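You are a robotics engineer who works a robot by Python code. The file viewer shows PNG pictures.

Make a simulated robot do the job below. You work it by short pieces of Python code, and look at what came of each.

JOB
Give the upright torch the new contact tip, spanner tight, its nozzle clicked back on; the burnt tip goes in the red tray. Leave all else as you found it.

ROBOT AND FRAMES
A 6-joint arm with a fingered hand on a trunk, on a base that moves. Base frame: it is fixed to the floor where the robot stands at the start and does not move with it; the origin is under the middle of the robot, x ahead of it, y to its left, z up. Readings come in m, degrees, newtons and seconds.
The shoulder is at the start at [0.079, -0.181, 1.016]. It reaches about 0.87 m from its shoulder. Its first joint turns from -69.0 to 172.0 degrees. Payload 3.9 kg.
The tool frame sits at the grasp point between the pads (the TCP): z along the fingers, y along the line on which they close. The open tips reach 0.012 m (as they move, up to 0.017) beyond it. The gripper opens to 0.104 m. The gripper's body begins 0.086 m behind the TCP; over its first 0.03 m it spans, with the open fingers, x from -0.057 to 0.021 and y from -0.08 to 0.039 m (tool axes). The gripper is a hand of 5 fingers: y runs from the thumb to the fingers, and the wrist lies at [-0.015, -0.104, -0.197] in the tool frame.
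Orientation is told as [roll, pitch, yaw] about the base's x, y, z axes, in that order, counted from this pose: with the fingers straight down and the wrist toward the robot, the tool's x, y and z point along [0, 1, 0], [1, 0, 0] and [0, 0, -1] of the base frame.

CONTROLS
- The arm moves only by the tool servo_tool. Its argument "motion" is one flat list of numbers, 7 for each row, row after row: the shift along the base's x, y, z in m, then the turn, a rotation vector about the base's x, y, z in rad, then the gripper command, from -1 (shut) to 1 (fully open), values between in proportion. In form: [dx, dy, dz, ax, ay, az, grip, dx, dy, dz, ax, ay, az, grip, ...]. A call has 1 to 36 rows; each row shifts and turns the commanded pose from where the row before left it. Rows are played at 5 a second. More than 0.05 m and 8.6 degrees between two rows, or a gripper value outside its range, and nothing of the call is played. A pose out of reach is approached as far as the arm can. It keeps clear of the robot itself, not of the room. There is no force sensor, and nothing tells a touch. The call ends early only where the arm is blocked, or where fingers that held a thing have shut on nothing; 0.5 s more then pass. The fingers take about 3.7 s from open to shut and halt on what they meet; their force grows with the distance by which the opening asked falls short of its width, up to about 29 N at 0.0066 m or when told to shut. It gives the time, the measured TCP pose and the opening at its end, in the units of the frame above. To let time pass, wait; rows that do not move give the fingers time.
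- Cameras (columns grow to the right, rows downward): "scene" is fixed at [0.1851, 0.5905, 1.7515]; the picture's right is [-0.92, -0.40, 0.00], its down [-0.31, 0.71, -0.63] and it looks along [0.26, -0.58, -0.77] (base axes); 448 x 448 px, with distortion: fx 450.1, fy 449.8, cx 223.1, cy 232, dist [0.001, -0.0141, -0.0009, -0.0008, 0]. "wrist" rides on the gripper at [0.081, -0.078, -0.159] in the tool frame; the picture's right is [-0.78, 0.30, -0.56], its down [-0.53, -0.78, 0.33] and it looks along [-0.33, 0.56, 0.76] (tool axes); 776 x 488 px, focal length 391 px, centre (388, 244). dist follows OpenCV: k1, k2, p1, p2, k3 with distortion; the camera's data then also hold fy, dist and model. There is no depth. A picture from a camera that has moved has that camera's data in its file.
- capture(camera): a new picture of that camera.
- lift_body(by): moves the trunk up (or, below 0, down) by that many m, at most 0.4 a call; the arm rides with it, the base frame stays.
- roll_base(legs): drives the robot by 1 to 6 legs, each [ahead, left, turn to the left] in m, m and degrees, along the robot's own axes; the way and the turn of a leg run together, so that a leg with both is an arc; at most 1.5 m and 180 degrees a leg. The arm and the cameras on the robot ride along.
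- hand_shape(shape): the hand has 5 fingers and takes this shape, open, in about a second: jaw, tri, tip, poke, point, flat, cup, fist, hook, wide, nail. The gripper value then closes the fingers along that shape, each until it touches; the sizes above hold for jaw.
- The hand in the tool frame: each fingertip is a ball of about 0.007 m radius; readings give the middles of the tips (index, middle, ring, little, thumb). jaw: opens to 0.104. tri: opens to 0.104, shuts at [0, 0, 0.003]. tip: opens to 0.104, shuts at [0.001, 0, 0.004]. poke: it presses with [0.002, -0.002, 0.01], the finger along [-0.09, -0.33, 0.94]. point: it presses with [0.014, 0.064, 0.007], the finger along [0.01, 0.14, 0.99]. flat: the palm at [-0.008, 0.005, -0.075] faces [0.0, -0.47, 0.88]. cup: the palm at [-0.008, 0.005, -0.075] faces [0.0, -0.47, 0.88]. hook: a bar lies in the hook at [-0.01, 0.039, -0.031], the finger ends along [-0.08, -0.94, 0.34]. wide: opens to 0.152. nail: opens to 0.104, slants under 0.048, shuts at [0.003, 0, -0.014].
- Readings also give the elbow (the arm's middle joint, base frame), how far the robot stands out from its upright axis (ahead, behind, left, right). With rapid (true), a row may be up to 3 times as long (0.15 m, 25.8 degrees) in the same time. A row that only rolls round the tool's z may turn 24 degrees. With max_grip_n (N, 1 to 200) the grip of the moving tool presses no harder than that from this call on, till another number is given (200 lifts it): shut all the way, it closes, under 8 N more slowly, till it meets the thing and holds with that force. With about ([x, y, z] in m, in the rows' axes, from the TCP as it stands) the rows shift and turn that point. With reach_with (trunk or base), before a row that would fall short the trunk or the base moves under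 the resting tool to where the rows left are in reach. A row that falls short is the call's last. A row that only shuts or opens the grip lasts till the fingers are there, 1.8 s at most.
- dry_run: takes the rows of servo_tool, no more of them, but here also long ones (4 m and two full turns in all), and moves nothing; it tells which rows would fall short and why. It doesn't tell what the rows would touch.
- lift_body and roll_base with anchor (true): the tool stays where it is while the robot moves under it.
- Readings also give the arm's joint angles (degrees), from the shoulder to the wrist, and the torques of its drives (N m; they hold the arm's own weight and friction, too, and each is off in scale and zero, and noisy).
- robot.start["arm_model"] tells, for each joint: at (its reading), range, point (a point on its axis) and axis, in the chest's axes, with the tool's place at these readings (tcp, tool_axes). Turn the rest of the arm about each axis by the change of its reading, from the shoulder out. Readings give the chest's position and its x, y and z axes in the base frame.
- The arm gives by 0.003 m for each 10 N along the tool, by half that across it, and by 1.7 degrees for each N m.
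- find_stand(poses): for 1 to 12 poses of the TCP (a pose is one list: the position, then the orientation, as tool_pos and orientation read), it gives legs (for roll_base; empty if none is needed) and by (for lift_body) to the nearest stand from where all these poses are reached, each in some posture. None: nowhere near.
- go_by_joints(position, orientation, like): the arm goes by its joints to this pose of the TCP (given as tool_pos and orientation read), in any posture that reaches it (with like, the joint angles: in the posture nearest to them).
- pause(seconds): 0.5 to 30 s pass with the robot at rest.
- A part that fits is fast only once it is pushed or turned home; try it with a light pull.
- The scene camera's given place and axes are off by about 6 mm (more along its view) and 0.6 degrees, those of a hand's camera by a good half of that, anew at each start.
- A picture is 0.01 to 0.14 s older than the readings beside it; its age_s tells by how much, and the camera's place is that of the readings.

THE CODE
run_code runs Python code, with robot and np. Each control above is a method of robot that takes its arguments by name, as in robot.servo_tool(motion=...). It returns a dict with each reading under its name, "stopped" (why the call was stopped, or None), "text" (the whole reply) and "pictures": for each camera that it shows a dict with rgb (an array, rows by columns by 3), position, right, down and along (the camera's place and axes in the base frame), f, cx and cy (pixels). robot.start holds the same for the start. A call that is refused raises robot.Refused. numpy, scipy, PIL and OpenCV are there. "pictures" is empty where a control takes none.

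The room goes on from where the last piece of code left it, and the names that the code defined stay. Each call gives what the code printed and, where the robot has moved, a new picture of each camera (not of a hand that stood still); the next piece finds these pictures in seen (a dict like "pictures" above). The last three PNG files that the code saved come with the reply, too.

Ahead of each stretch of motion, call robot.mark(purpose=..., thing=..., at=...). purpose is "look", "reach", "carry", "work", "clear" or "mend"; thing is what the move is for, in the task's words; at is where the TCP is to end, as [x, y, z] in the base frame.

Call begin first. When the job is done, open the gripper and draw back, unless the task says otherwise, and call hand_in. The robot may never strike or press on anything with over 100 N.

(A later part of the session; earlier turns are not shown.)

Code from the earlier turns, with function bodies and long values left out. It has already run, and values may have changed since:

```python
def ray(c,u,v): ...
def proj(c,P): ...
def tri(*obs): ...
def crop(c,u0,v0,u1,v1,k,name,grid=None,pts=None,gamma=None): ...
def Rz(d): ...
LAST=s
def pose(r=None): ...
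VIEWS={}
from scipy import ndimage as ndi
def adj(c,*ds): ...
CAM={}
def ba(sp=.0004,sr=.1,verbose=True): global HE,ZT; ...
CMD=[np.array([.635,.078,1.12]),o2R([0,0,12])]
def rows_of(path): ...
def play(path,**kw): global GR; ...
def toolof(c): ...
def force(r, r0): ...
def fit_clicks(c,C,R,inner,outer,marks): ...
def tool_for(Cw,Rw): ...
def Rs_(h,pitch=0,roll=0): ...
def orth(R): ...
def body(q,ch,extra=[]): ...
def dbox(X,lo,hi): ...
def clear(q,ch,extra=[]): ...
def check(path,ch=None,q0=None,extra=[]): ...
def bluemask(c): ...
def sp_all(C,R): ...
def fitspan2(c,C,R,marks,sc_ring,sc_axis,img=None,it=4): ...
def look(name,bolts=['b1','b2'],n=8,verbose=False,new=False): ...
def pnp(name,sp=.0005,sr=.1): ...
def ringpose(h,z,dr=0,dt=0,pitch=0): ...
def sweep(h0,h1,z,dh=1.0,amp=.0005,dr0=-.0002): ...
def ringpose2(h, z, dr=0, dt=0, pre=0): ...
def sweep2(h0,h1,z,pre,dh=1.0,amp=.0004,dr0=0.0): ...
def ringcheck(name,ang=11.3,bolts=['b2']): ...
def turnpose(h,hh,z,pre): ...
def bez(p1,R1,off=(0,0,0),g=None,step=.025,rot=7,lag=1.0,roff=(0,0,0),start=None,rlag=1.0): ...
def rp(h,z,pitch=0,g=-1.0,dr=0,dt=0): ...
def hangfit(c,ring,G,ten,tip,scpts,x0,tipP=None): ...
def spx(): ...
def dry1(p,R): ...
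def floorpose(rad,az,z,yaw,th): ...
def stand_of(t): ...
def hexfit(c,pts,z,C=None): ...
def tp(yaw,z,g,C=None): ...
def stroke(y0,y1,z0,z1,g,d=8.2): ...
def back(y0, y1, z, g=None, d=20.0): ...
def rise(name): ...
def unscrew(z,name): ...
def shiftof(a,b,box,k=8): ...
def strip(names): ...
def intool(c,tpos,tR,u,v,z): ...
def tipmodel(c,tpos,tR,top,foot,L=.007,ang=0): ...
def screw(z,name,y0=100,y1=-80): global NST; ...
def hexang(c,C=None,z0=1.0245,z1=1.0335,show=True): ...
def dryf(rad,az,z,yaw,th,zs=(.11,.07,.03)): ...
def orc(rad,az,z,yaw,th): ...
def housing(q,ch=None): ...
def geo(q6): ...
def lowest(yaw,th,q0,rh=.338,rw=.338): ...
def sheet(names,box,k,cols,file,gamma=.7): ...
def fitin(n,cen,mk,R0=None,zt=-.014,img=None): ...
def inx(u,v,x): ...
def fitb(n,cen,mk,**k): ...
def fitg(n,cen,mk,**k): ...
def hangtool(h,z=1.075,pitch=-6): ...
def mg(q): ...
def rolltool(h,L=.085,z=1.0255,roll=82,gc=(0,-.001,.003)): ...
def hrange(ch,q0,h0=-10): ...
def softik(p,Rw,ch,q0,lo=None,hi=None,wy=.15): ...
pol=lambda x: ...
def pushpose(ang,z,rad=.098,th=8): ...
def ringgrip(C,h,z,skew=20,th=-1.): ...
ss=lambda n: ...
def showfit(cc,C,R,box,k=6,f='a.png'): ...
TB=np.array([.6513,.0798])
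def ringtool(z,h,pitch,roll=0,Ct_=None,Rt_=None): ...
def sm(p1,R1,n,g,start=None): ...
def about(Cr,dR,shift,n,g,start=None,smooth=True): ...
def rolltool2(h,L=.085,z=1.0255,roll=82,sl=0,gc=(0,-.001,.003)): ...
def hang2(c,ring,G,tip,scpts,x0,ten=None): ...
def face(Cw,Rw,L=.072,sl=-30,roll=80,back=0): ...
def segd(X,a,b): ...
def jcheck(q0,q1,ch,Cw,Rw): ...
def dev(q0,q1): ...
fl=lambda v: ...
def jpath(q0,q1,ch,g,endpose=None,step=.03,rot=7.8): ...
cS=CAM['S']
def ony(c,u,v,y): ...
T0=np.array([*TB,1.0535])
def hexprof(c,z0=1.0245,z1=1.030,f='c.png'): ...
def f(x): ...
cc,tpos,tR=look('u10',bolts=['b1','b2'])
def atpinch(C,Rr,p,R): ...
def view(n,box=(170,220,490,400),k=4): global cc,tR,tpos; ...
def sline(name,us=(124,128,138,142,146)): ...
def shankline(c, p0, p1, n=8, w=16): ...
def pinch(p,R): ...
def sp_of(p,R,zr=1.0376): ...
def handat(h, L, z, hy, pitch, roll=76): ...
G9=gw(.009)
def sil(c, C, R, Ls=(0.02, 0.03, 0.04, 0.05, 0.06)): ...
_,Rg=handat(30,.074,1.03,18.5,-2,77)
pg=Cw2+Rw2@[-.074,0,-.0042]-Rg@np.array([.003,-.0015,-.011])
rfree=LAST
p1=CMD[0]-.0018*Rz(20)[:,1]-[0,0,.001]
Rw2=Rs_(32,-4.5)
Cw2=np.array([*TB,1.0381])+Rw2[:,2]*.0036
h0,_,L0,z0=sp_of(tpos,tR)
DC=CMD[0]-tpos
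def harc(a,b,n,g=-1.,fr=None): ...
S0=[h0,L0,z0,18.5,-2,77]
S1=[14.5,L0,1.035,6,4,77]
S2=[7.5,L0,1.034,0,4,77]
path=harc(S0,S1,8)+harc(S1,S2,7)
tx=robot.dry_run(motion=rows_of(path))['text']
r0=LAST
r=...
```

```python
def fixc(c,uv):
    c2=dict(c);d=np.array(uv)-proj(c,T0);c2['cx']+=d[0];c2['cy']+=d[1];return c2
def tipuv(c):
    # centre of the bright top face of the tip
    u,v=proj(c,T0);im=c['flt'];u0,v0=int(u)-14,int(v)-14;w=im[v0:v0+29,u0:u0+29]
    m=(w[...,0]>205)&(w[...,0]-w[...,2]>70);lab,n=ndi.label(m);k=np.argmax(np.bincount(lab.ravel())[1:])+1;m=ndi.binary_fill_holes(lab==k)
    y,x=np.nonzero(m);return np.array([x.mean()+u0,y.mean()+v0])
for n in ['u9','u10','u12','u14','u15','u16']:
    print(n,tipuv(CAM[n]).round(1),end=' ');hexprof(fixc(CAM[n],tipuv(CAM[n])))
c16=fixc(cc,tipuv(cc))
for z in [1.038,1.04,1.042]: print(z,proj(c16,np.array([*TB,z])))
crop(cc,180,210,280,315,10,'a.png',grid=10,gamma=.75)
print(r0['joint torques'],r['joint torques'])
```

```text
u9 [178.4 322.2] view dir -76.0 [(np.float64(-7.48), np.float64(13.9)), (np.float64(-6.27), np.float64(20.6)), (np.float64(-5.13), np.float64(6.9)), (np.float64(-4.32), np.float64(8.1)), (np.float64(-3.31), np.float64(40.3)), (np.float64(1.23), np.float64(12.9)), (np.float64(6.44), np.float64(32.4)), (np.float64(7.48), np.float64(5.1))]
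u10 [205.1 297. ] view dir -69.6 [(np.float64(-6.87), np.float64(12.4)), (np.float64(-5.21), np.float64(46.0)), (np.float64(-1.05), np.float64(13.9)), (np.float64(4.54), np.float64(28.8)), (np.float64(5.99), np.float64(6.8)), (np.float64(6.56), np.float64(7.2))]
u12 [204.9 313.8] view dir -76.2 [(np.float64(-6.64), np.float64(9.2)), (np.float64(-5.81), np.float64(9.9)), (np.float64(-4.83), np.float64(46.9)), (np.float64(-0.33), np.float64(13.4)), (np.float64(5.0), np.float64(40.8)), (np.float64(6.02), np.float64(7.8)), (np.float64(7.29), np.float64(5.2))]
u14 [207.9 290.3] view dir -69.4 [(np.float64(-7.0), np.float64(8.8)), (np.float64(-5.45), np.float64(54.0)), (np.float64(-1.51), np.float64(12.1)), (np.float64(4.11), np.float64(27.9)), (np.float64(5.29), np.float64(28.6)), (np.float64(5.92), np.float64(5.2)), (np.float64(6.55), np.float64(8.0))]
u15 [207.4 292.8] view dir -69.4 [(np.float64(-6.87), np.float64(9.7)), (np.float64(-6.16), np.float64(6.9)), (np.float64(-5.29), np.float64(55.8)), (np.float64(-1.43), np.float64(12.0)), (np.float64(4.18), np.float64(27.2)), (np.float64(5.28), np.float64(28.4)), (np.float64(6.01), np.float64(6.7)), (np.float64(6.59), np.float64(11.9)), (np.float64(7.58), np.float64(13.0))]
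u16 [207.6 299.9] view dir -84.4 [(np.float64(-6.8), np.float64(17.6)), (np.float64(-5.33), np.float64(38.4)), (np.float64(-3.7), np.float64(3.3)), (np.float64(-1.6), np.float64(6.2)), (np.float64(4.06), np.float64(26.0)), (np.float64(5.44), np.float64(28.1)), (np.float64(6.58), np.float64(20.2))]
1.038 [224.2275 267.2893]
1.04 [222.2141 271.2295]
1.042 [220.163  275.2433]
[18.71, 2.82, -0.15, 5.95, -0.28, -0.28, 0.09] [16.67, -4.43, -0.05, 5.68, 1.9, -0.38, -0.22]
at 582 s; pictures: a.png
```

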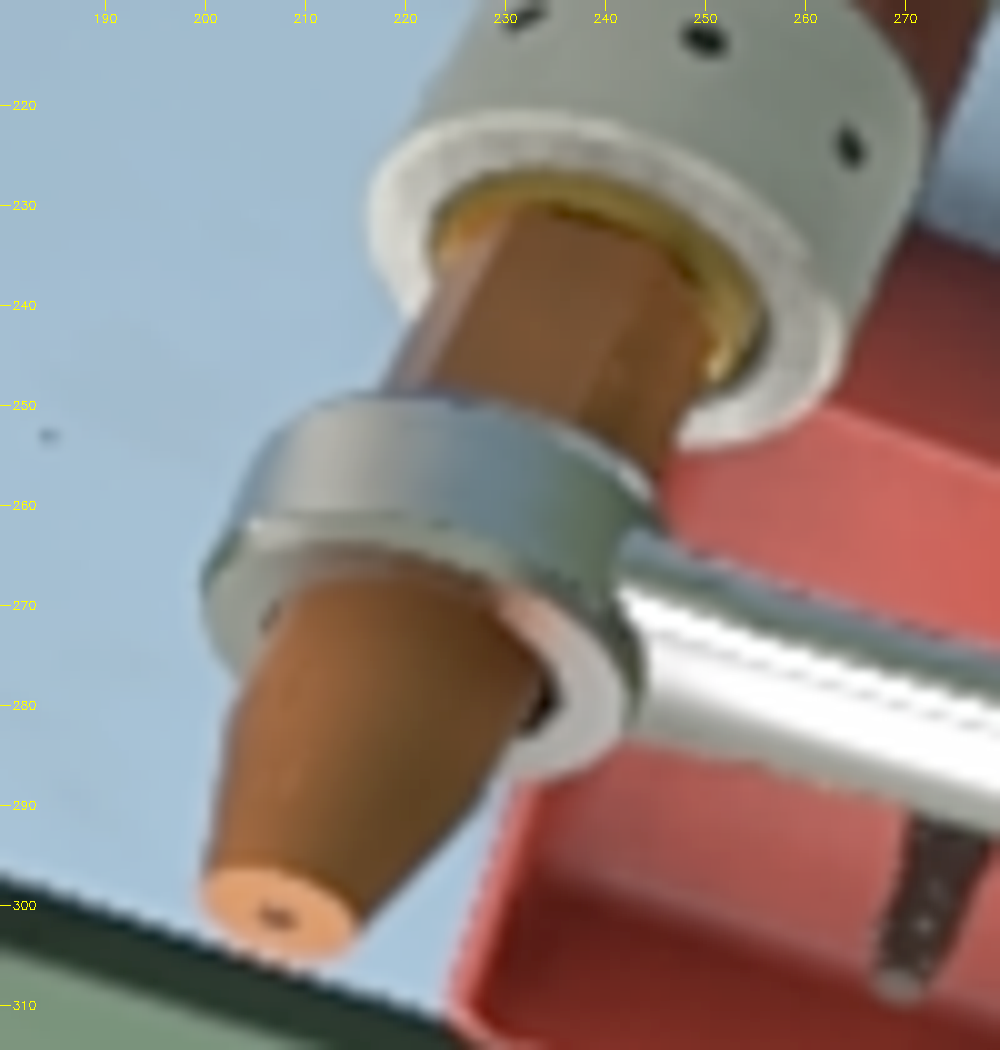

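```python
S3=[1.5,L0,1.0335,-4,4,77]
path=harc(S2,S3,5);check(path)
robot.mark(purpose='work',thing='new contact tip (tighten with the spanner)',at=fl(harc(S3,[-3,L0,1.0335,-8,4,77],1)[0][0]))
r=play(path);print(force(r,r0),LAST['fingertips'],r['joint torques']);view('u17');print(sp_of(tpos,tR))
hexprof(fixc(cc,tipuv(cc)));crop(cc,180,210,280,315,8,'c.png',grid=10,gamma=.75)
```

```text
rows 5 ik 0.0002 margin [109.  29.  66. 118.  11.  54.] {'torch': 0.046, 'block': 0.122, 'noz': 0.127, 'tray': 0.201, 'table': 0.125, 'wall': 0.266, 'board': 0.282}
stopped: None | t 583.0 pos [0.5752, 0.0848, 1.0277] ori [-18.0, 75.9, -111.0] w 0.0002 q [42.6, 6.6, 0.0, 71.9, 45.7, -103.6, 118.6]
   off cmd mm [-0.7 -6.4  0.7] deg [-0.03  0.34  0.51]
[  1.  -14.1   3. ] [[0.0045, 0.0046, -0.0161], [-0.0098, -0.002, -0.0589], [-0.0253, -0.0042, -0.0663], [-0.0372, -0.0049, -0.0714], [0.0029, -0.0079, -0.017]] [16.62, -6.0, -0.04, 5.86, 1.98, 0.04, -0.24]
u17 b4 no
u17 10 res 0.32 tool-cmd [-0.2 -5.7  0.3]
(np.float64(6.9), np.float64(-3.5), np.float64(0.0737), np.float64(1.0331))
view dir -88.2 [(np.float64(-7.33), np.float64(16.0)), (np.float64(-5.22), np.float64(18.9)), (np.float64(-3.71), np.float64(37.9)), (np.float64(-2.11), np.float64(3.3)), (np.float64(-0.04), np.float64(5.8)), (np.float64(5.58), np.float64(29.3)), (np.float64(7.11), np.float64(25.6))]
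at 583 s; pictures: scene, wrist, a.png, b.png, c.png
```

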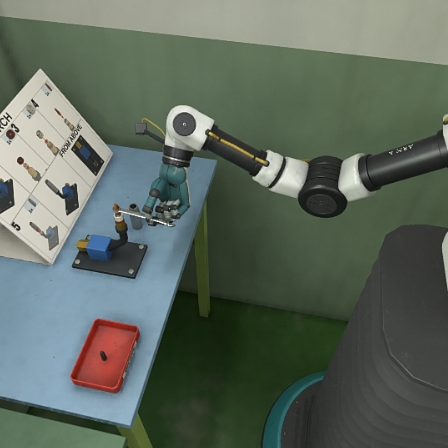

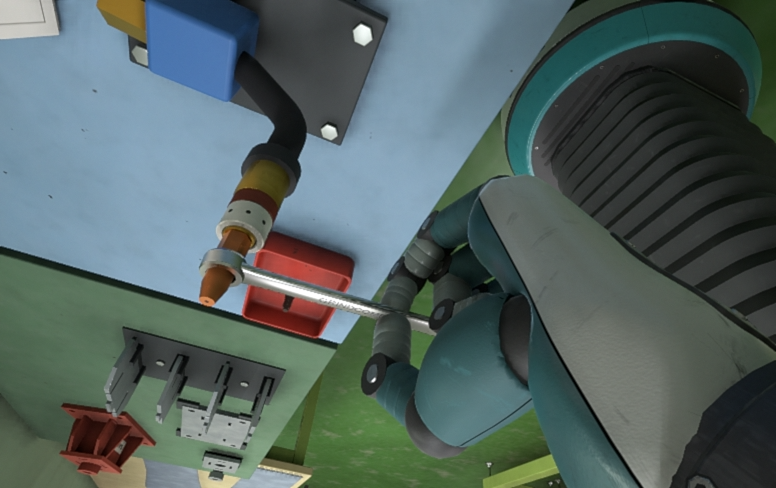

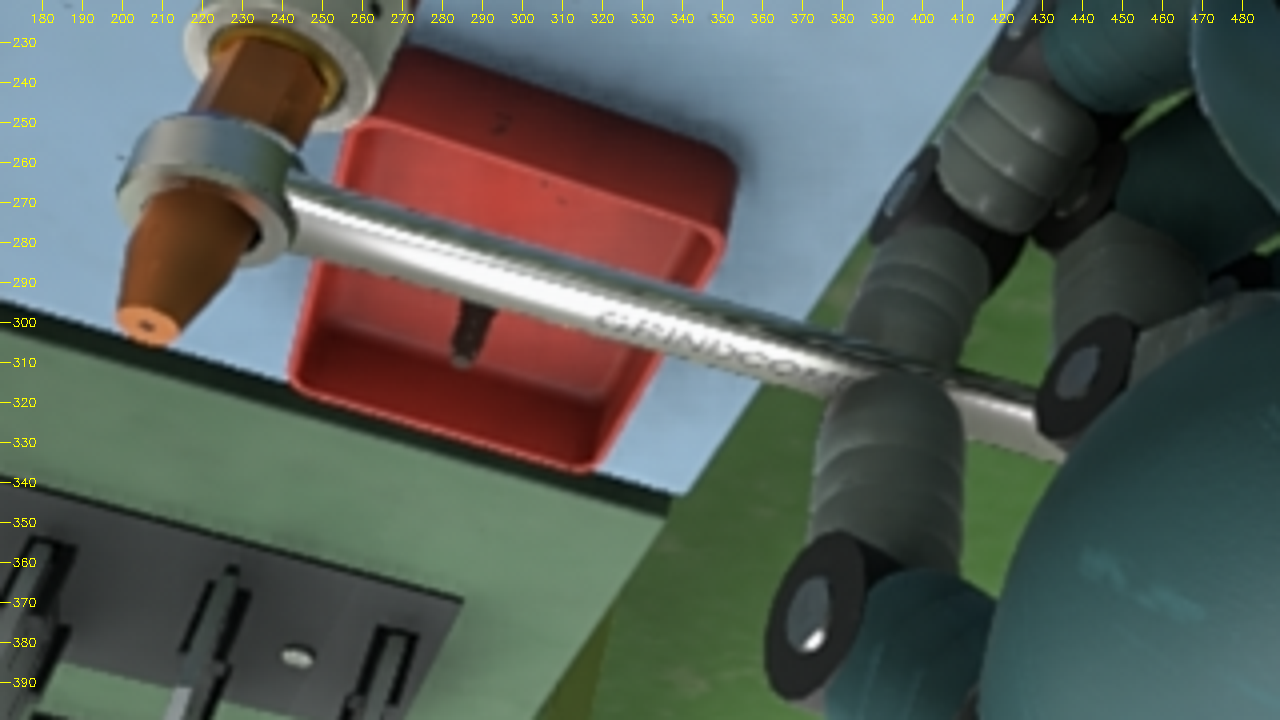

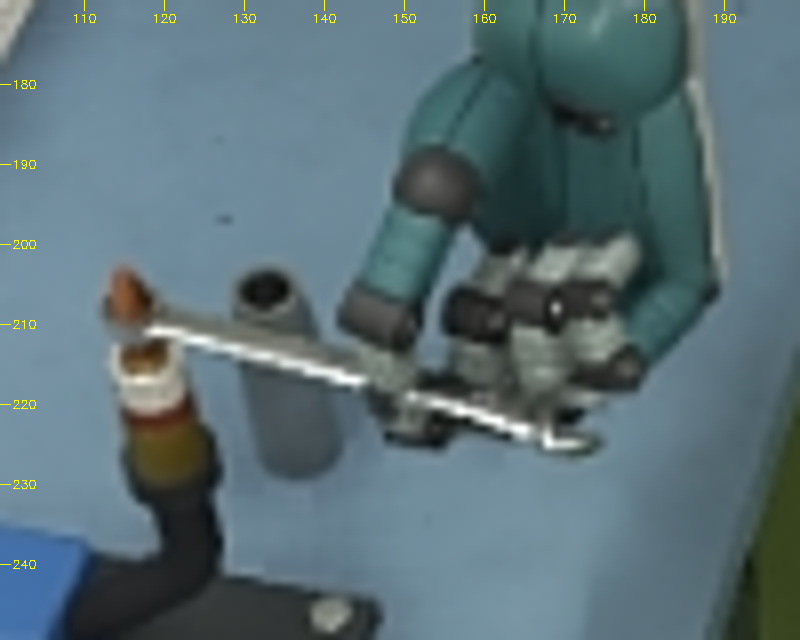

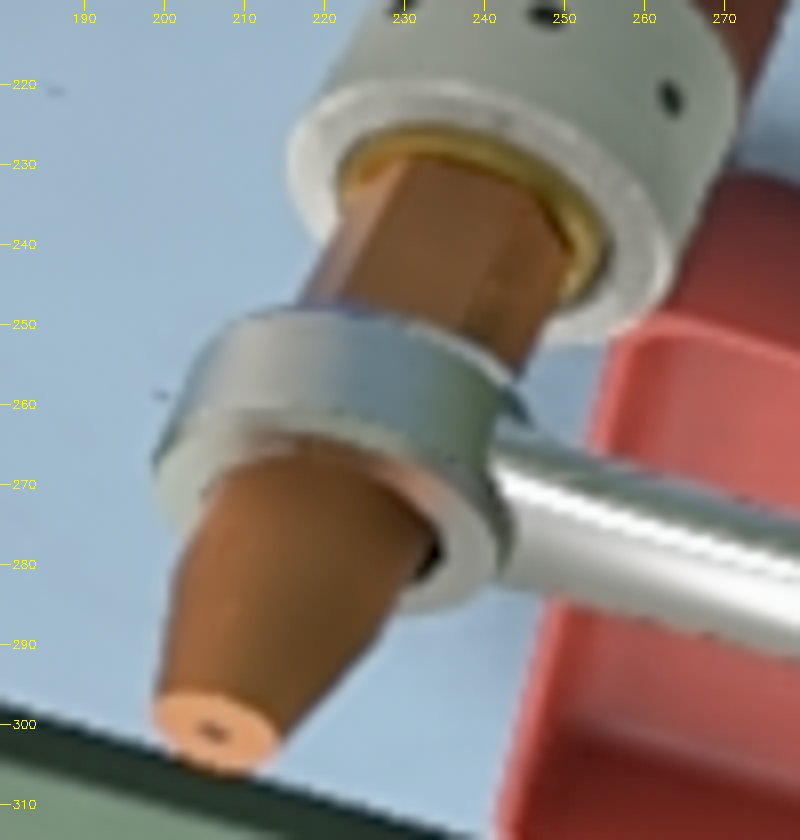

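```python
S4=[-4,L0,1.0335,-9,4,77]
path=harc(S3,S4,5)
r=play(path);print(force(r,r0),LAST['fingertips'],r['joint torques']);view('u18');print(sp_of(tpos,tR))
hexprof(cc);crop(cc,180,210,280,315,8,'c.png',grid=10,gamma=.75)
```

```text
stopped: None | t 584.4 pos [0.5756, 0.0894, 1.0277] ori [-16.6, 75.6, -114.7] w 0.0002 q [40.3, 5.4, 0.0, 76.4, 43.3, -102.1, 123.9]
   off cmd mm [-1.7 -9.1  0.7] deg [-0.45  0.16  0.45]
[ -0.8 -18.8   4.5] [[0.0045, 0.0046, -0.0161], [-0.0098, -0.002, -0.0589], [-0.0253, -0.0042, -0.0663], [-0.0372, -0.0049, -0.0714], [0.0029, -0.0079, -0.017]] [16.44, -8.53, -0.06, 5.91, 2.7, 0.32, -0.06]
u18 b4 no
u18 11 res 0.44 tool-cmd [-0.8 -8.4  1.2]
(np.float64(3.6), np.float64(-2.7), np.float64(0.0736), np.float64(1.0341))
view dir -93.0 [(np.float64(-7.08), np.float64(16.3)), (np.float64(-5.58), np.float64(45.7)), (np.float64(-1.78), np.float64(5.9)), (np.float64(3.85), np.float64(28.6)), (np.float64(5.13), np.float64(26.5)), (np.float64(6.32), np.float64(16.5)), (np.float64(7.74), np.float64(3.2))]
at 584 s; pictures: scene, wrist, a.png, b.png, c.png
```

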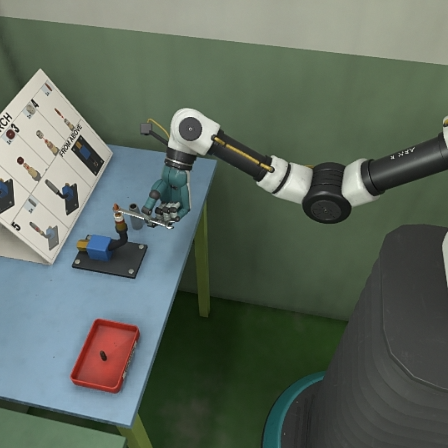

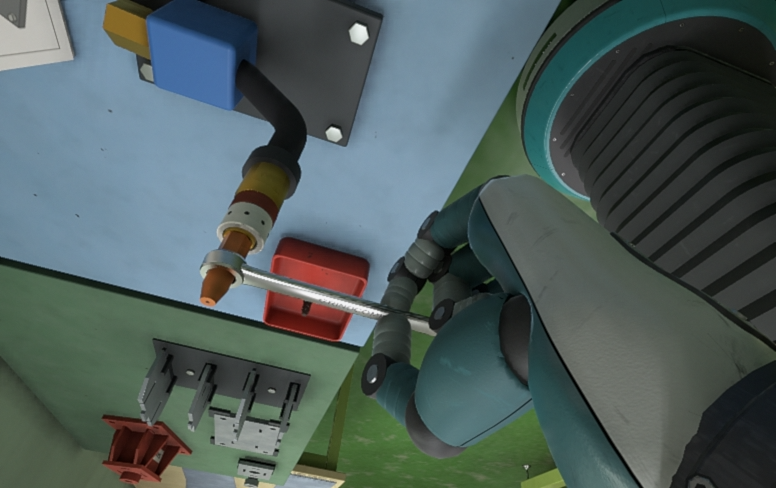

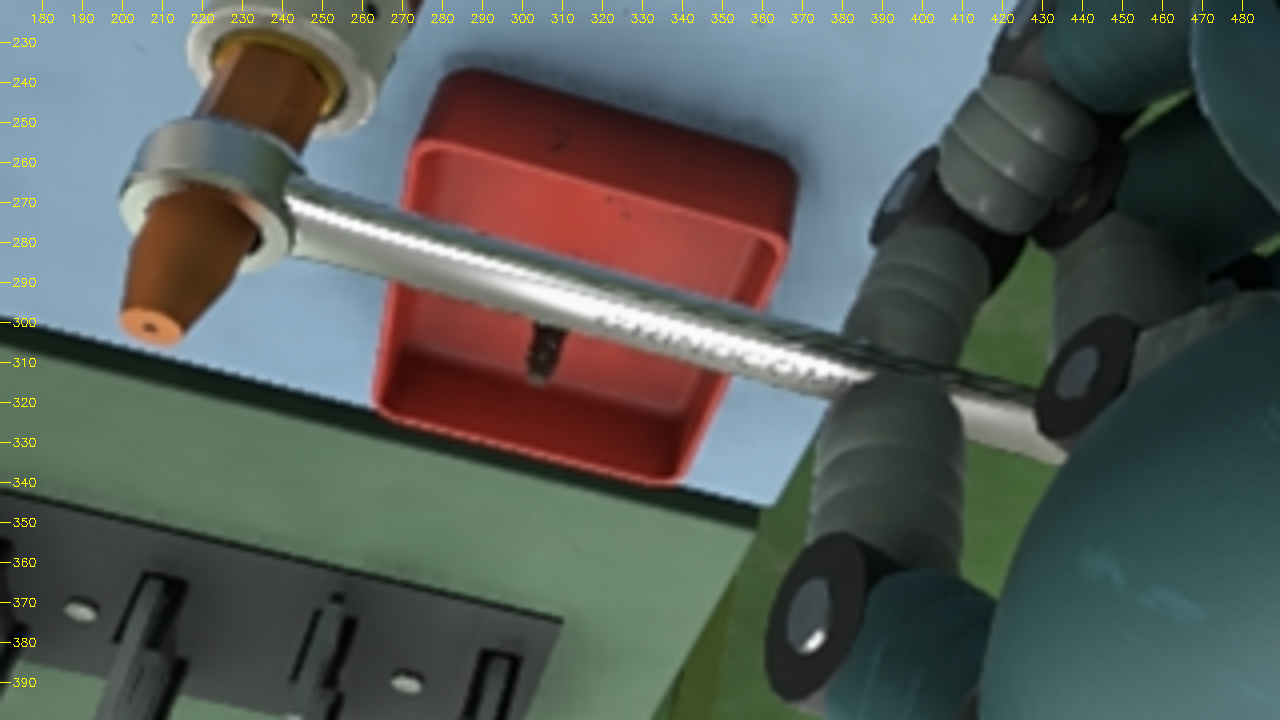

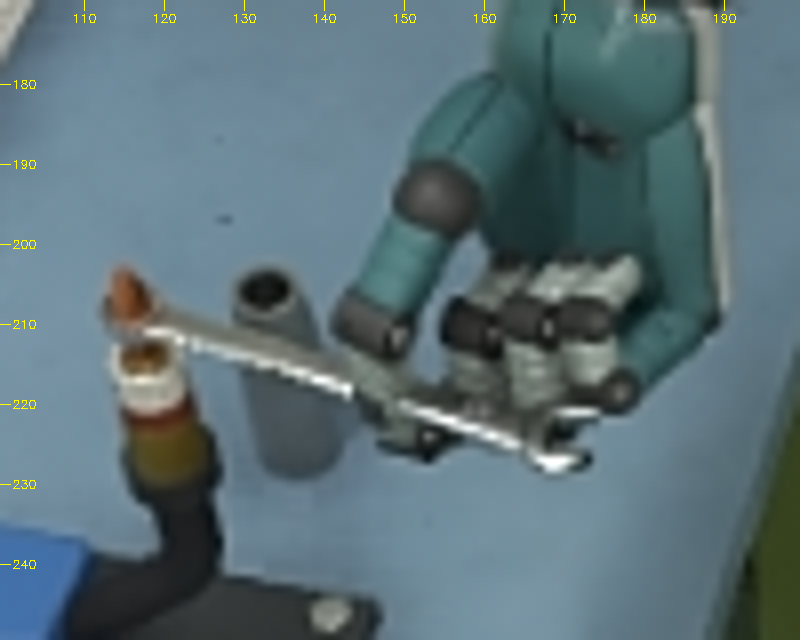

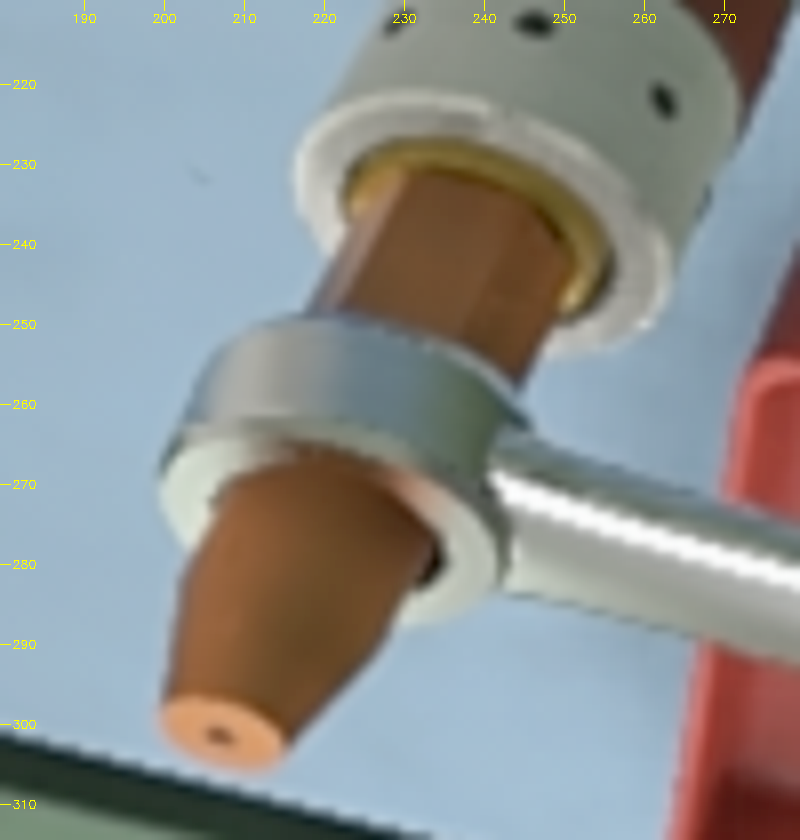

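```python
for k in ['W33','W34','W35','W36','W37']:
    rd=VIEWS[k]['read'];c=CAM.get(k) or adj(VIEWS[k],HE);p,R=toolof(c);X=p+R@[.003,-.002,-.008];d=TB-X[:2]
    print(k,force(rd,VIEWS['W32']['read']),rd['joint torques'],round(np.degrees(np.arctan2(d[1],d[0])),1),end=' ');hexprof(c,1.0235,1.027)
for k in ['W40','W41','W42']: print(k,force(VIEWS[k]['read'],VIEWS['W39']['read']))
```

```text
W33 [-2.4 -0.2  1.8] [12.16, 11.0, -0.02, 4.38, -0.29, 0.56, 0.04] 7.4 view dir -73.9 [(np.float64(-7.08), np.float64(31.2)), (np.float64(-6.31), np.float64(9.2)), (np.float64(-5.47), np.float64(24.3)), (np.float64(-3.5), np.float64(11.1)), (np.float64(-2.26), np.float64(8.4)), (np.float64(-0.31), np.float64(6.3)), (np.float64(4.29), np.float64(7.9)), (np.float64(5.59), np.float64(32.4)), (np.float64(6.52), np.float64(53.9))]
W34 [-4.9  8.5  4.7] [11.7, 14.34, -0.07, 2.57, -2.35, 0.22, 0.18] 13.1 view dir -67.5 [(np.float64(-7.81), np.float64(3.6)), (np.float64(-6.73), np.float64(34.3)), (np.float64(-5.75), np.float64(15.6)), (np.float64(-4.89), np.float64(26.3)), (np.float64(-3.74), np.float64(8.0)), (np.float64(-2.65), np.float64(4.9)), (np.float64(-1.59), np.float64(7.4)), (np.float64(-0.8), np.float64(5.2)), (np.float64(-0.14), np.float64(4.9)), (np.float64(2.49), np.float64(5.4)), (np.float64(3.44), np.float64(9.5)), (np.float64(4.77), np.float64(9.6)), (np.float64(5.72), np.float64(49.6)), (np.float64(7.02), np.float64(61.9))]
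W35 [-6.6 11.6  4.8] [11.86, 16.19, -0.01, 2.07, -2.97, 0.35, 0.31] 17.6 view dir -66.8 [(np.float64(-7.18), np.float64(30.6)), (np.float64(-6.43), np.float64(18.7)), (np.float64(-5.57), np.float64(33.1)), (np.float64(-4.08), np.float64(7.2)), (np.float64(-3.49), np.float64(4.2)), (np.float64(-2.72), np.float64(6.5)), (np.float64(-0.91), np.float64(6.8)), (np.float64(0.49), np.float64(5.3)), (np.float64(1.36), np.float64(7.1)), (np.float64(2.19), np.float64(4.6)), (np.float64(3.27), np.float64(6.3)), (np.float64(4.6), np.float64(6.5)), (np.float64(5.42), np.float64(36.0)), (np.float64(6.57), np.float64(43.7))]
W36 [-4.8  4.3  2.8] [12.98, 12.63, -0.01, 4.43, -1.3, 0.67, 0.39] 33.9 view dir -62.9 [(np.float64(-7.11), np.float64(21.8)), (np.float64(-5.92), np.float64(34.7)), (np.float64(-4.98), np.float64(6.3)), (np.float64(-3.51), np.float64(3.3)), (np.float64(-1.95), np.float64(9.0)), (np.float64(0.58), np.float64(5.0)), (np.float64(2.4), np.float64(5.3)), (np.float64(3.32), np.float64(6.7)), (np.float64(4.2), np.float64(10.5)), (np.float64(5.28), np.float64(49.3)), (np.float64(6.18), np.float64(28.7))]
W37 [-8.8  4.9  1.5] [16.36, 12.76, -0.06, 4.76, -1.45, 1.4, 0.72] 39.7 view dir -59.8 [(np.float64(-6.9), np.float64(32.7)), (np.float64(-5.3), np.float64(46.9)), (np.float64(-4.27), np.float64(6.2)), (np.float64(-1.75), np.float64(8.8)), (np.float64(1.24), np.float64(6.1)), (np.float64(2.46), np.float64(4.9)), (np.float64(5.18), np.float64(45.8)), (np.float64(6.75), np.float64(37.8))]
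W40 [ 0.4  0.8 -0. ]
W41 [-0.1  3.  -0.5]
W42 [-0.6  1.1  1. ]
at 584 s; pictures: none, as the robot has not moved
```

```python
S5=[-8,L0,1.0335,-11.5,4,77]
r=play(harc(S4,S5,4));print(force(r,r0),sp_of(*pose()),sp_of(*CMD));view('u19');print(sp_of(tpos,tR));hexprof(cc)
```

```text
stopped: None | t 585.5 pos [0.5767, 0.0905, 1.0278] ori [-17.3, 75.8, -117.1] w 0.0004 q [39.5, 4.9, 0.0, 77.7, 42.6, -101.2, 125.7]
   off cmd mm [ -1.8 -13.1   0.8] deg [-0.29  0.25  1.23]
[ -4.7 -25.3   6.7] (np.float64(3.2), np.float64(-3.1), np.float64(0.0739), np.float64(1.0336)) (np.float64(-7.0), np.float64(-3.8), np.float64(0.0729), np.float64(1.0328))
u19 b4 no
u19 11 res 0.84 tool-cmd [ -1.7 -12.    0.9]
(np.float64(2.4), np.float64(-3.0), np.float64(0.0738), np.float64(1.0338))
view dir -94.8 [(np.float64(-7.18), np.float64(8.7)), (np.float64(-5.9), np.float64(53.3)), (np.float64(-1.92), np.float64(5.3)), (np.float64(3.62), np.float64(27.4)), (np.float64(4.9), np.float64(38.9)), (np.float64(5.93), np.float64(4.6))]
at 586 s; pictures: scene, wrist, a.png, b.png
```

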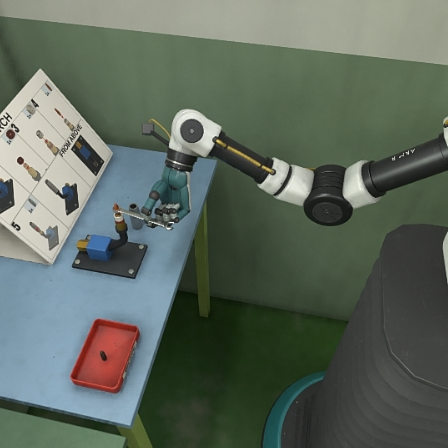

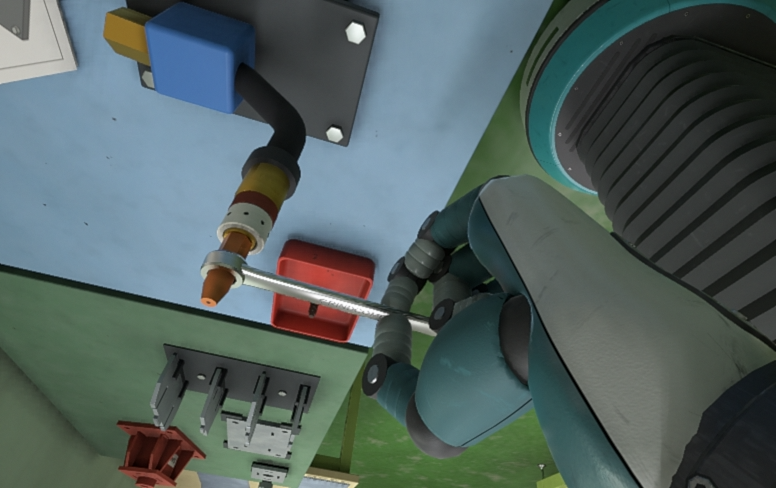

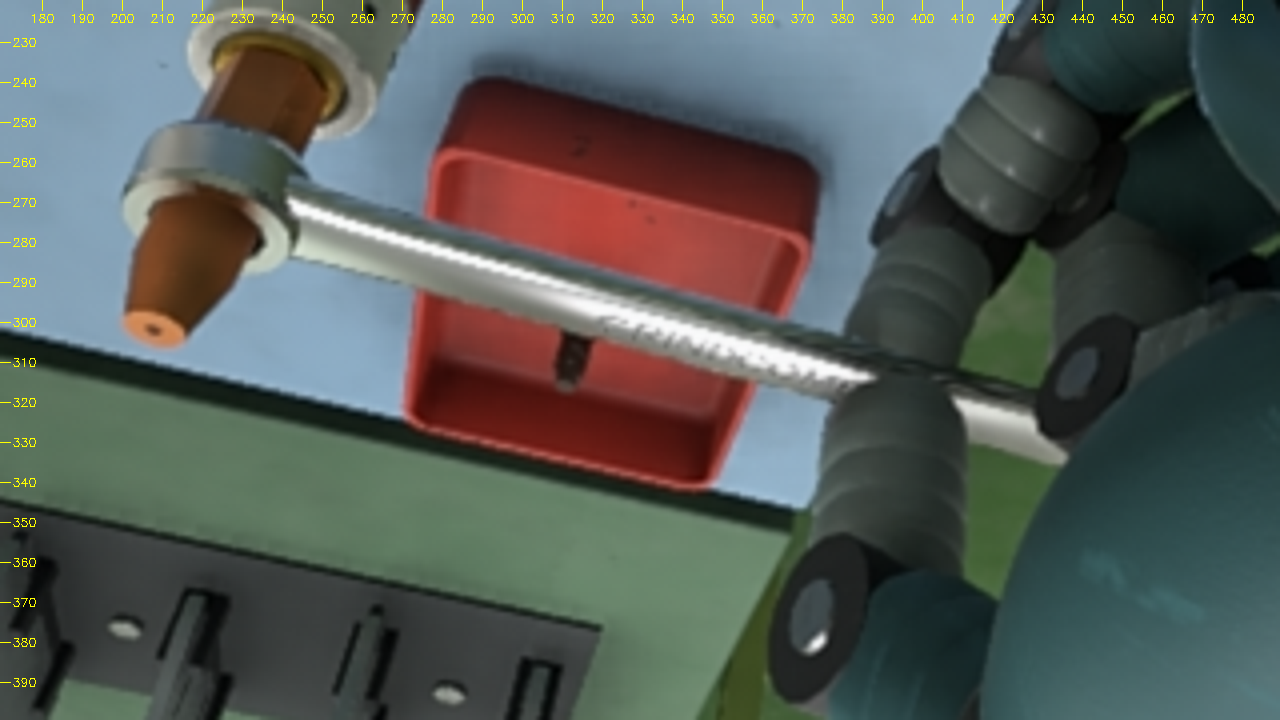

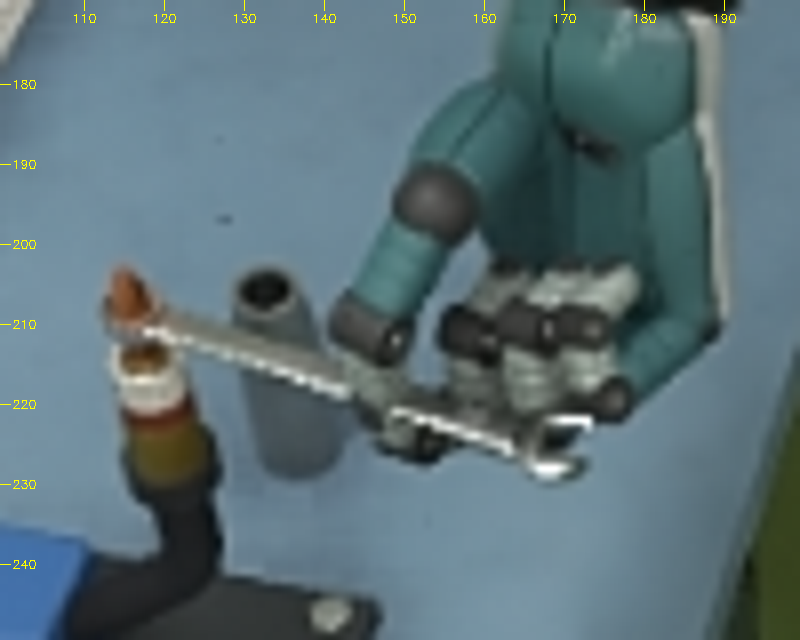

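```python
S6=[8,L0,1.0365,-3.5,-3,77]
path=harc(S5,S6,7);check(path)
r=play(path);print(force(r,r0),sp_of(*pose()),sp_of(*CMD));view('u20');print(sp_of(tpos,tR));hexprof(cc)
```

```text
rows 7 ik 0.0002 margin [105.  27.  67. 119.  15.  47.] {'torch': 0.046, 'block': 0.121, 'noz': 0.125, 'tray': 0.192, 'table': 0.126, 'wall': 0.268, 'board': 0.283}
stopped: None | t 587.4 pos [0.5755, 0.0832, 1.0285] ori [11.1, 77.8, -82.3] w 0.0001 q [39.0, 7.5, 0.0, 77.5, 46.2, -100.0, 115.4]
   off cmd mm [-1.7  0.3 -1.4] deg [0.46 0.58 0.38]
[ 1.2 -2.5 -1.3] (np.float64(8.8), np.float64(-2.5), np.float64(0.0747), np.float64(1.0343)) (np.float64(9.1), np.float64(-1.4), np.float64(0.0733), np.float64(1.0358))
u20 b4 no
u20 12 res 0.46 tool-cmd [-1.5  1.7 -0.5]
(np.float64(7.7), np.float64(-1.8), np.float64(0.0743), np.float64(1.0352))
view dir -92.8 [(np.float64(-7.03), np.float64(12.8)), (np.float64(-5.54), np.float64(44.4)), (np.float64(-1.52), np.float64(7.9)), (np.float64(4.02), np.float64(23.2)), (np.float64(5.17), np.float64(35.1)), (np.float64(6.17), np.float64(8.1))]
at 587 s; pictures: scene, wrist, a.png, b.png
```

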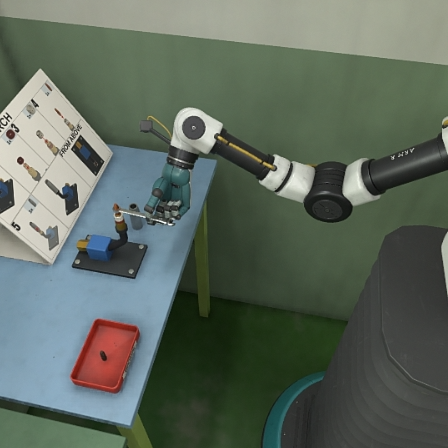

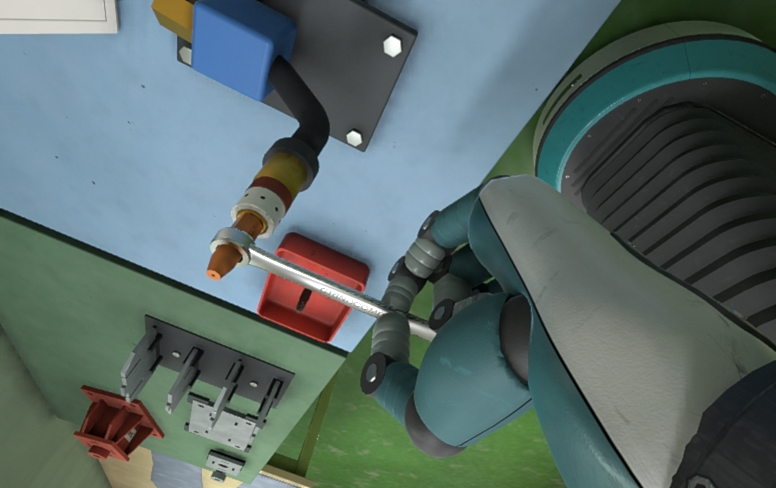

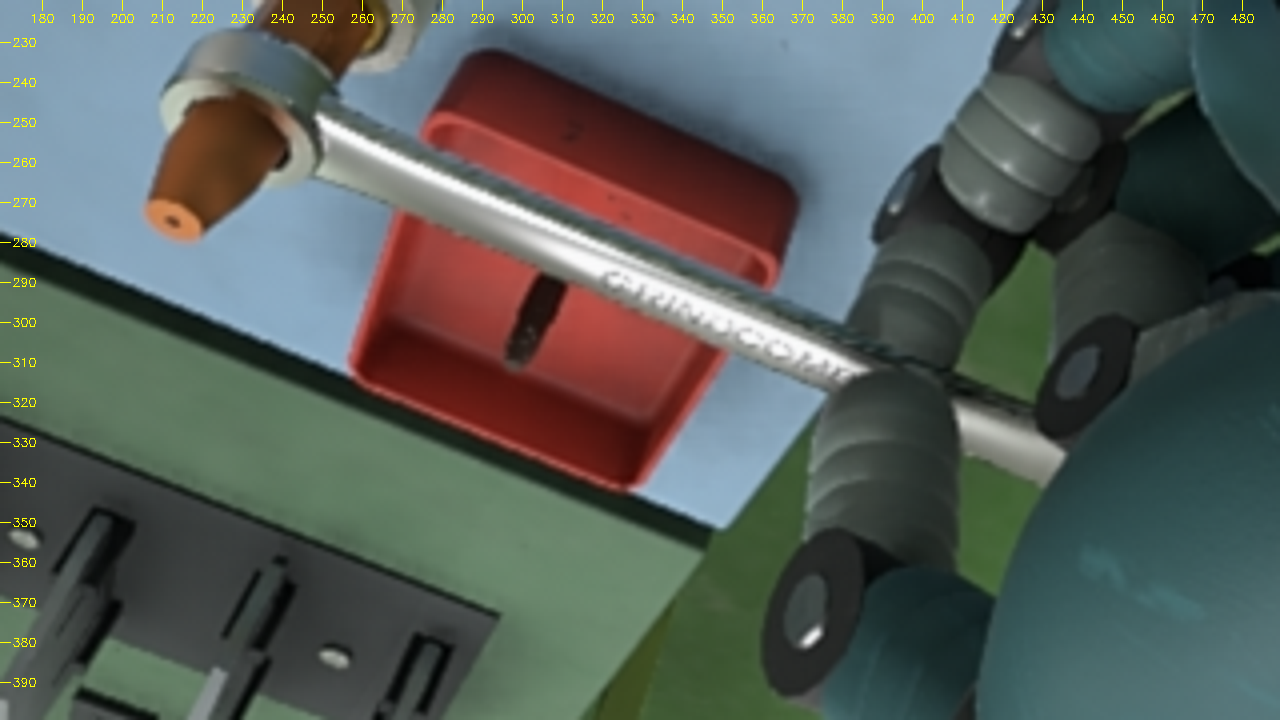

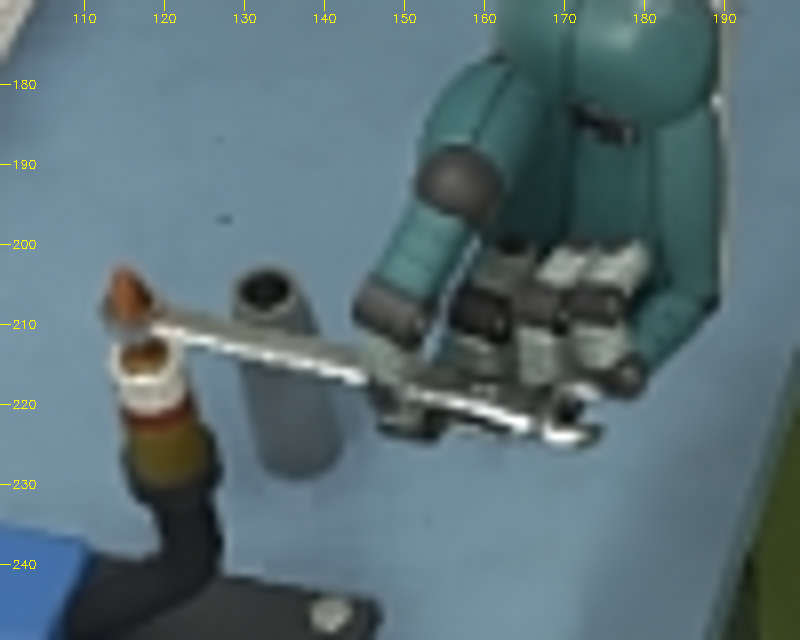

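```python
r1=LAST
S7=[9.5,L0-.0005,1.0375,-2,-7,77];S8=[9.5,L0-.0005,1.0465,-2,-8,77]
robot.mark(purpose='carry',thing='spanner (off the tip)',at=fl(harc(S7,[9.5,L0,1.07,-2,-6,77],1)[0][0]))
path=harc(S6,S7,2)+harc(S7,S8,6);check(path)
r=play(path);print(force(r,r1),sp_of(*pose()),sp_of(*CMD),LAST['fingertips']);view('u21',(170,170,490,370));print(sp_of(tpos,tR))
```

```text
rows 8 ik 0.0 margin [104.  31.  64. 117.  17.  59.] {'torch': 0.047, 'block': 0.118, 'noz': 0.122, 'tray': 0.21, 'table': 0.127, 'wall': 0.265, 'board': 0.28}
stopped: None | t 590.1 pos [0.5766, 0.0814, 1.0395] ori [34.8, 76.4, -57.6] w 0.0 q [38.0, 8.1, 0.0, 80.2, 46.7, -98.0, 111.9]
   off cmd mm [-1.5  0.3 -0.4] deg [0.16 0.12 0.49]
[-4.1 -0.9  1.9] (np.float64(10.2), np.float64(6.0), np.float64(0.0741), np.float64(1.0453)) (np.float64(10.6), np.float64(6.4), np.float64(0.0728), np.float64(1.0458)) [[0.0031, 0.0034, -0.0148], [-0.0098, -0.002, -0.0589], [-0.0253, -0.0042, -0.0663], [-0.0367, -0.006, -0.0708], [0.0022, -0.0083, -0.0171]]
u21 b4 no
u21 12 res 0.4 tool-cmd [-1.2  0.8  0.1]
(np.float64(9.9), np.float64(6.4), np.float64(0.0737), np.float64(1.0458))
at 590 s; pictures: scene, wrist, a.png, b.png
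```

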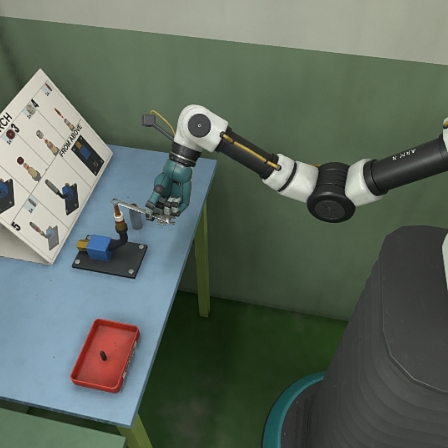

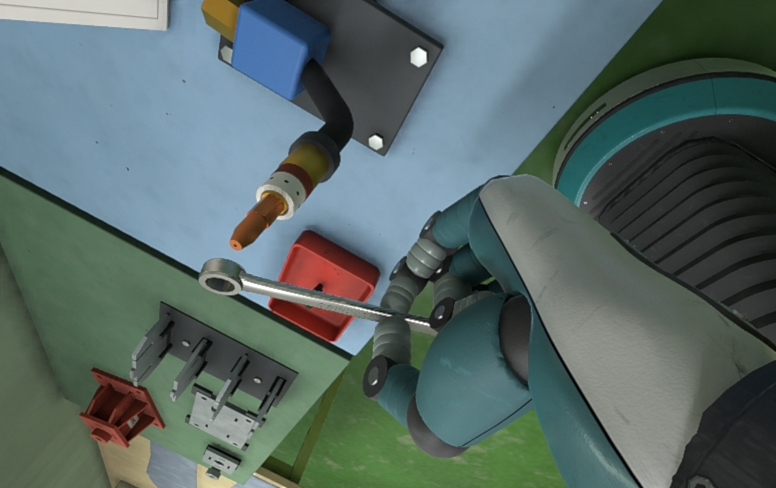

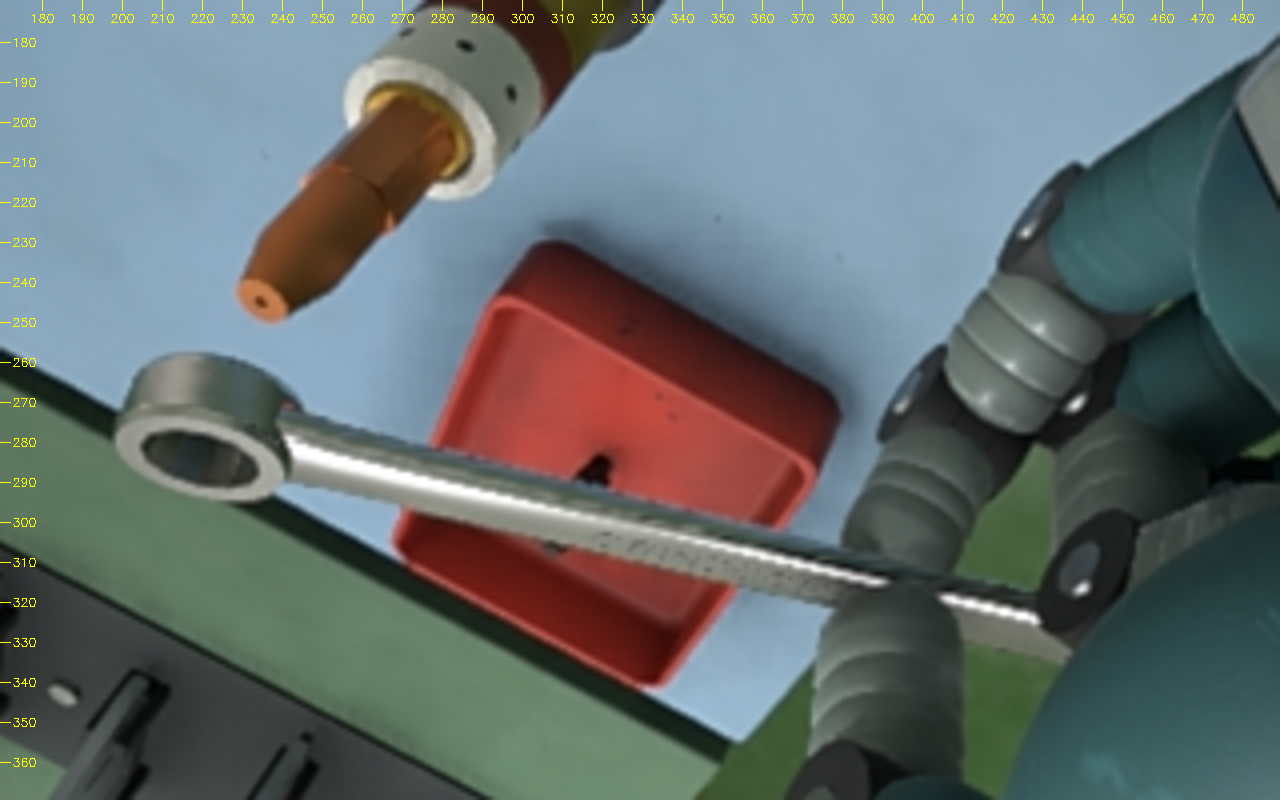

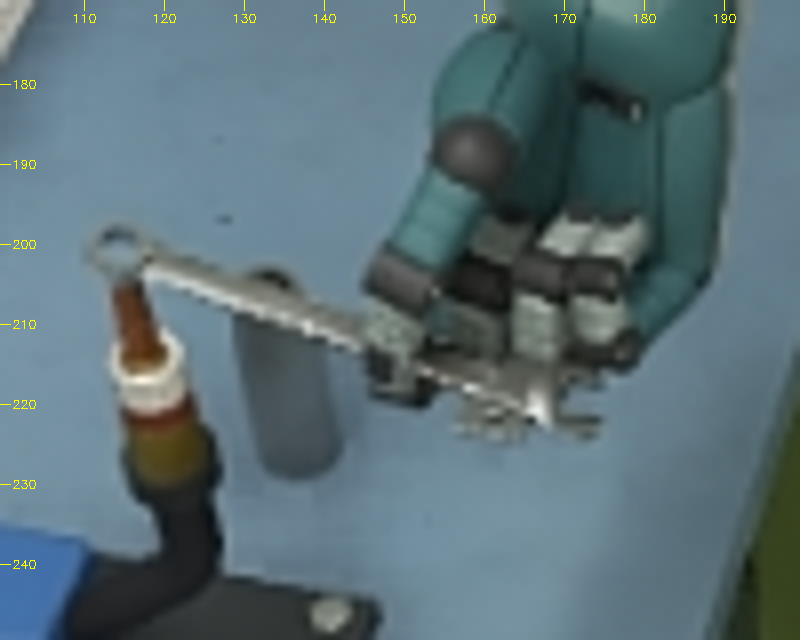

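```python
R0f=np.diag([1,-1,-1.])@Rs_(3,11,-85)
Ct,Rt=fitg('u21',(219.3,283),{'G':(321,305.5)},zt=0.,R0=R0f)
showfit(cc,tpos+tR@Ct,tR@Rt,(190,250,260,305),14)
for nm,w,s_ in [('iDIP',(395,268),(147,216.5)),('tIP',(371,376),(145,207.5))]:
    X,e=tri((cc,*w),(cS,*s_));print(nm,(tR.T@(X-tpos)*1e3).round(1),e)
def onx(c,u,v,x):
    o,d=ray(c,u,v);o=tR.T@(o-tpos);d=tR.T@d;return ((o+d*(x-o[0])/d[0])*1e3).round(1)
for nm,uv in dict(iDIP=(395,268),iPIP=(428,223),tIP=(371,376)).items(): print(nm,[onx(cc,*uv,x).tolist() for x in (.008,.011,.014)])
crop(VIEWS['s_u21'],135,185,190,230,18,'b.png',grid=5,gamma=.6)
rd=VIEWS['W22']['read'];print({k:rd[k] for k in rd if k not in('text',)})
```

```text
u21 ring [ 72.2 -20.4  -0.8] ypr in hand [ 11.6   7.5 -81.1] world [0.6471 0.0831 1.0693] [  8.4 -17.4  -5.4] shank centre at pinch [ 3.8 -2.1 -9.4] res 0.08
iDIP [  9.7  21.5 -15.2] [0.0004, 0.0004]
tIP [  4.  -28.2 -11.7] [0.0013, 0.0013]
iDIP [[8.0, 24.1, -10.9], [11.0, 20.1, -17.0], [14.0, 16.1, -23.0]]
iPIP [[8.0, 44.4, -28.8], [11.0, 39.5, -34.0], [14.0, 34.7, -39.3]]
tIP [[8.0, -31.0, -21.7], [11.0, -32.8, -27.3], [14.0, -34.5, -32.9]]
{'stopped': None, 'time': 70.6, 'tool_pos': [0.918, 0.3094, 0.8437], 'orientation': [0.0, -0.2, -74.3], 'width': 0.0078, 'shape': 'nail', 'fingertips': [[0.0041, 0.01, -0.0149], [-0.0086, -0.0041, -0.0513], [-0.0248, -0.006, -0.0592], [-0.0369, -0.0074, -0.0649], [0.0027, -0.0124, -0.016]], 'joint angles': [79.5, 14.7, 0.0, 20.3, -31.5, -101.1, 102.3], 'joint torques': [18.1, 1.34, -0.08, 4.93, -0.44, 0.19, -0.06], 'elbow': [0.5875, 0.2895, 1.0241], "joints allow a turn about the tool's z of": [0.0, -170.0], 'trunk travel left (down, up)': [-0.216, 0.241], 'robot x, y, heading': [0.1402, 0.2142, 46.2], 'stands out': [0.703, 0.297, 0.284, 0.542], 'chest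 position': [0.1556, 0.2206, 1.1089], 'chest axes': [[0.6862, 0.7108, -0.1548], [-0.7192, 0.6948, 0.0024], [0.1093, 0.1097, 0.9879]]}
at 590 s; pictures: a.png, b.png
```

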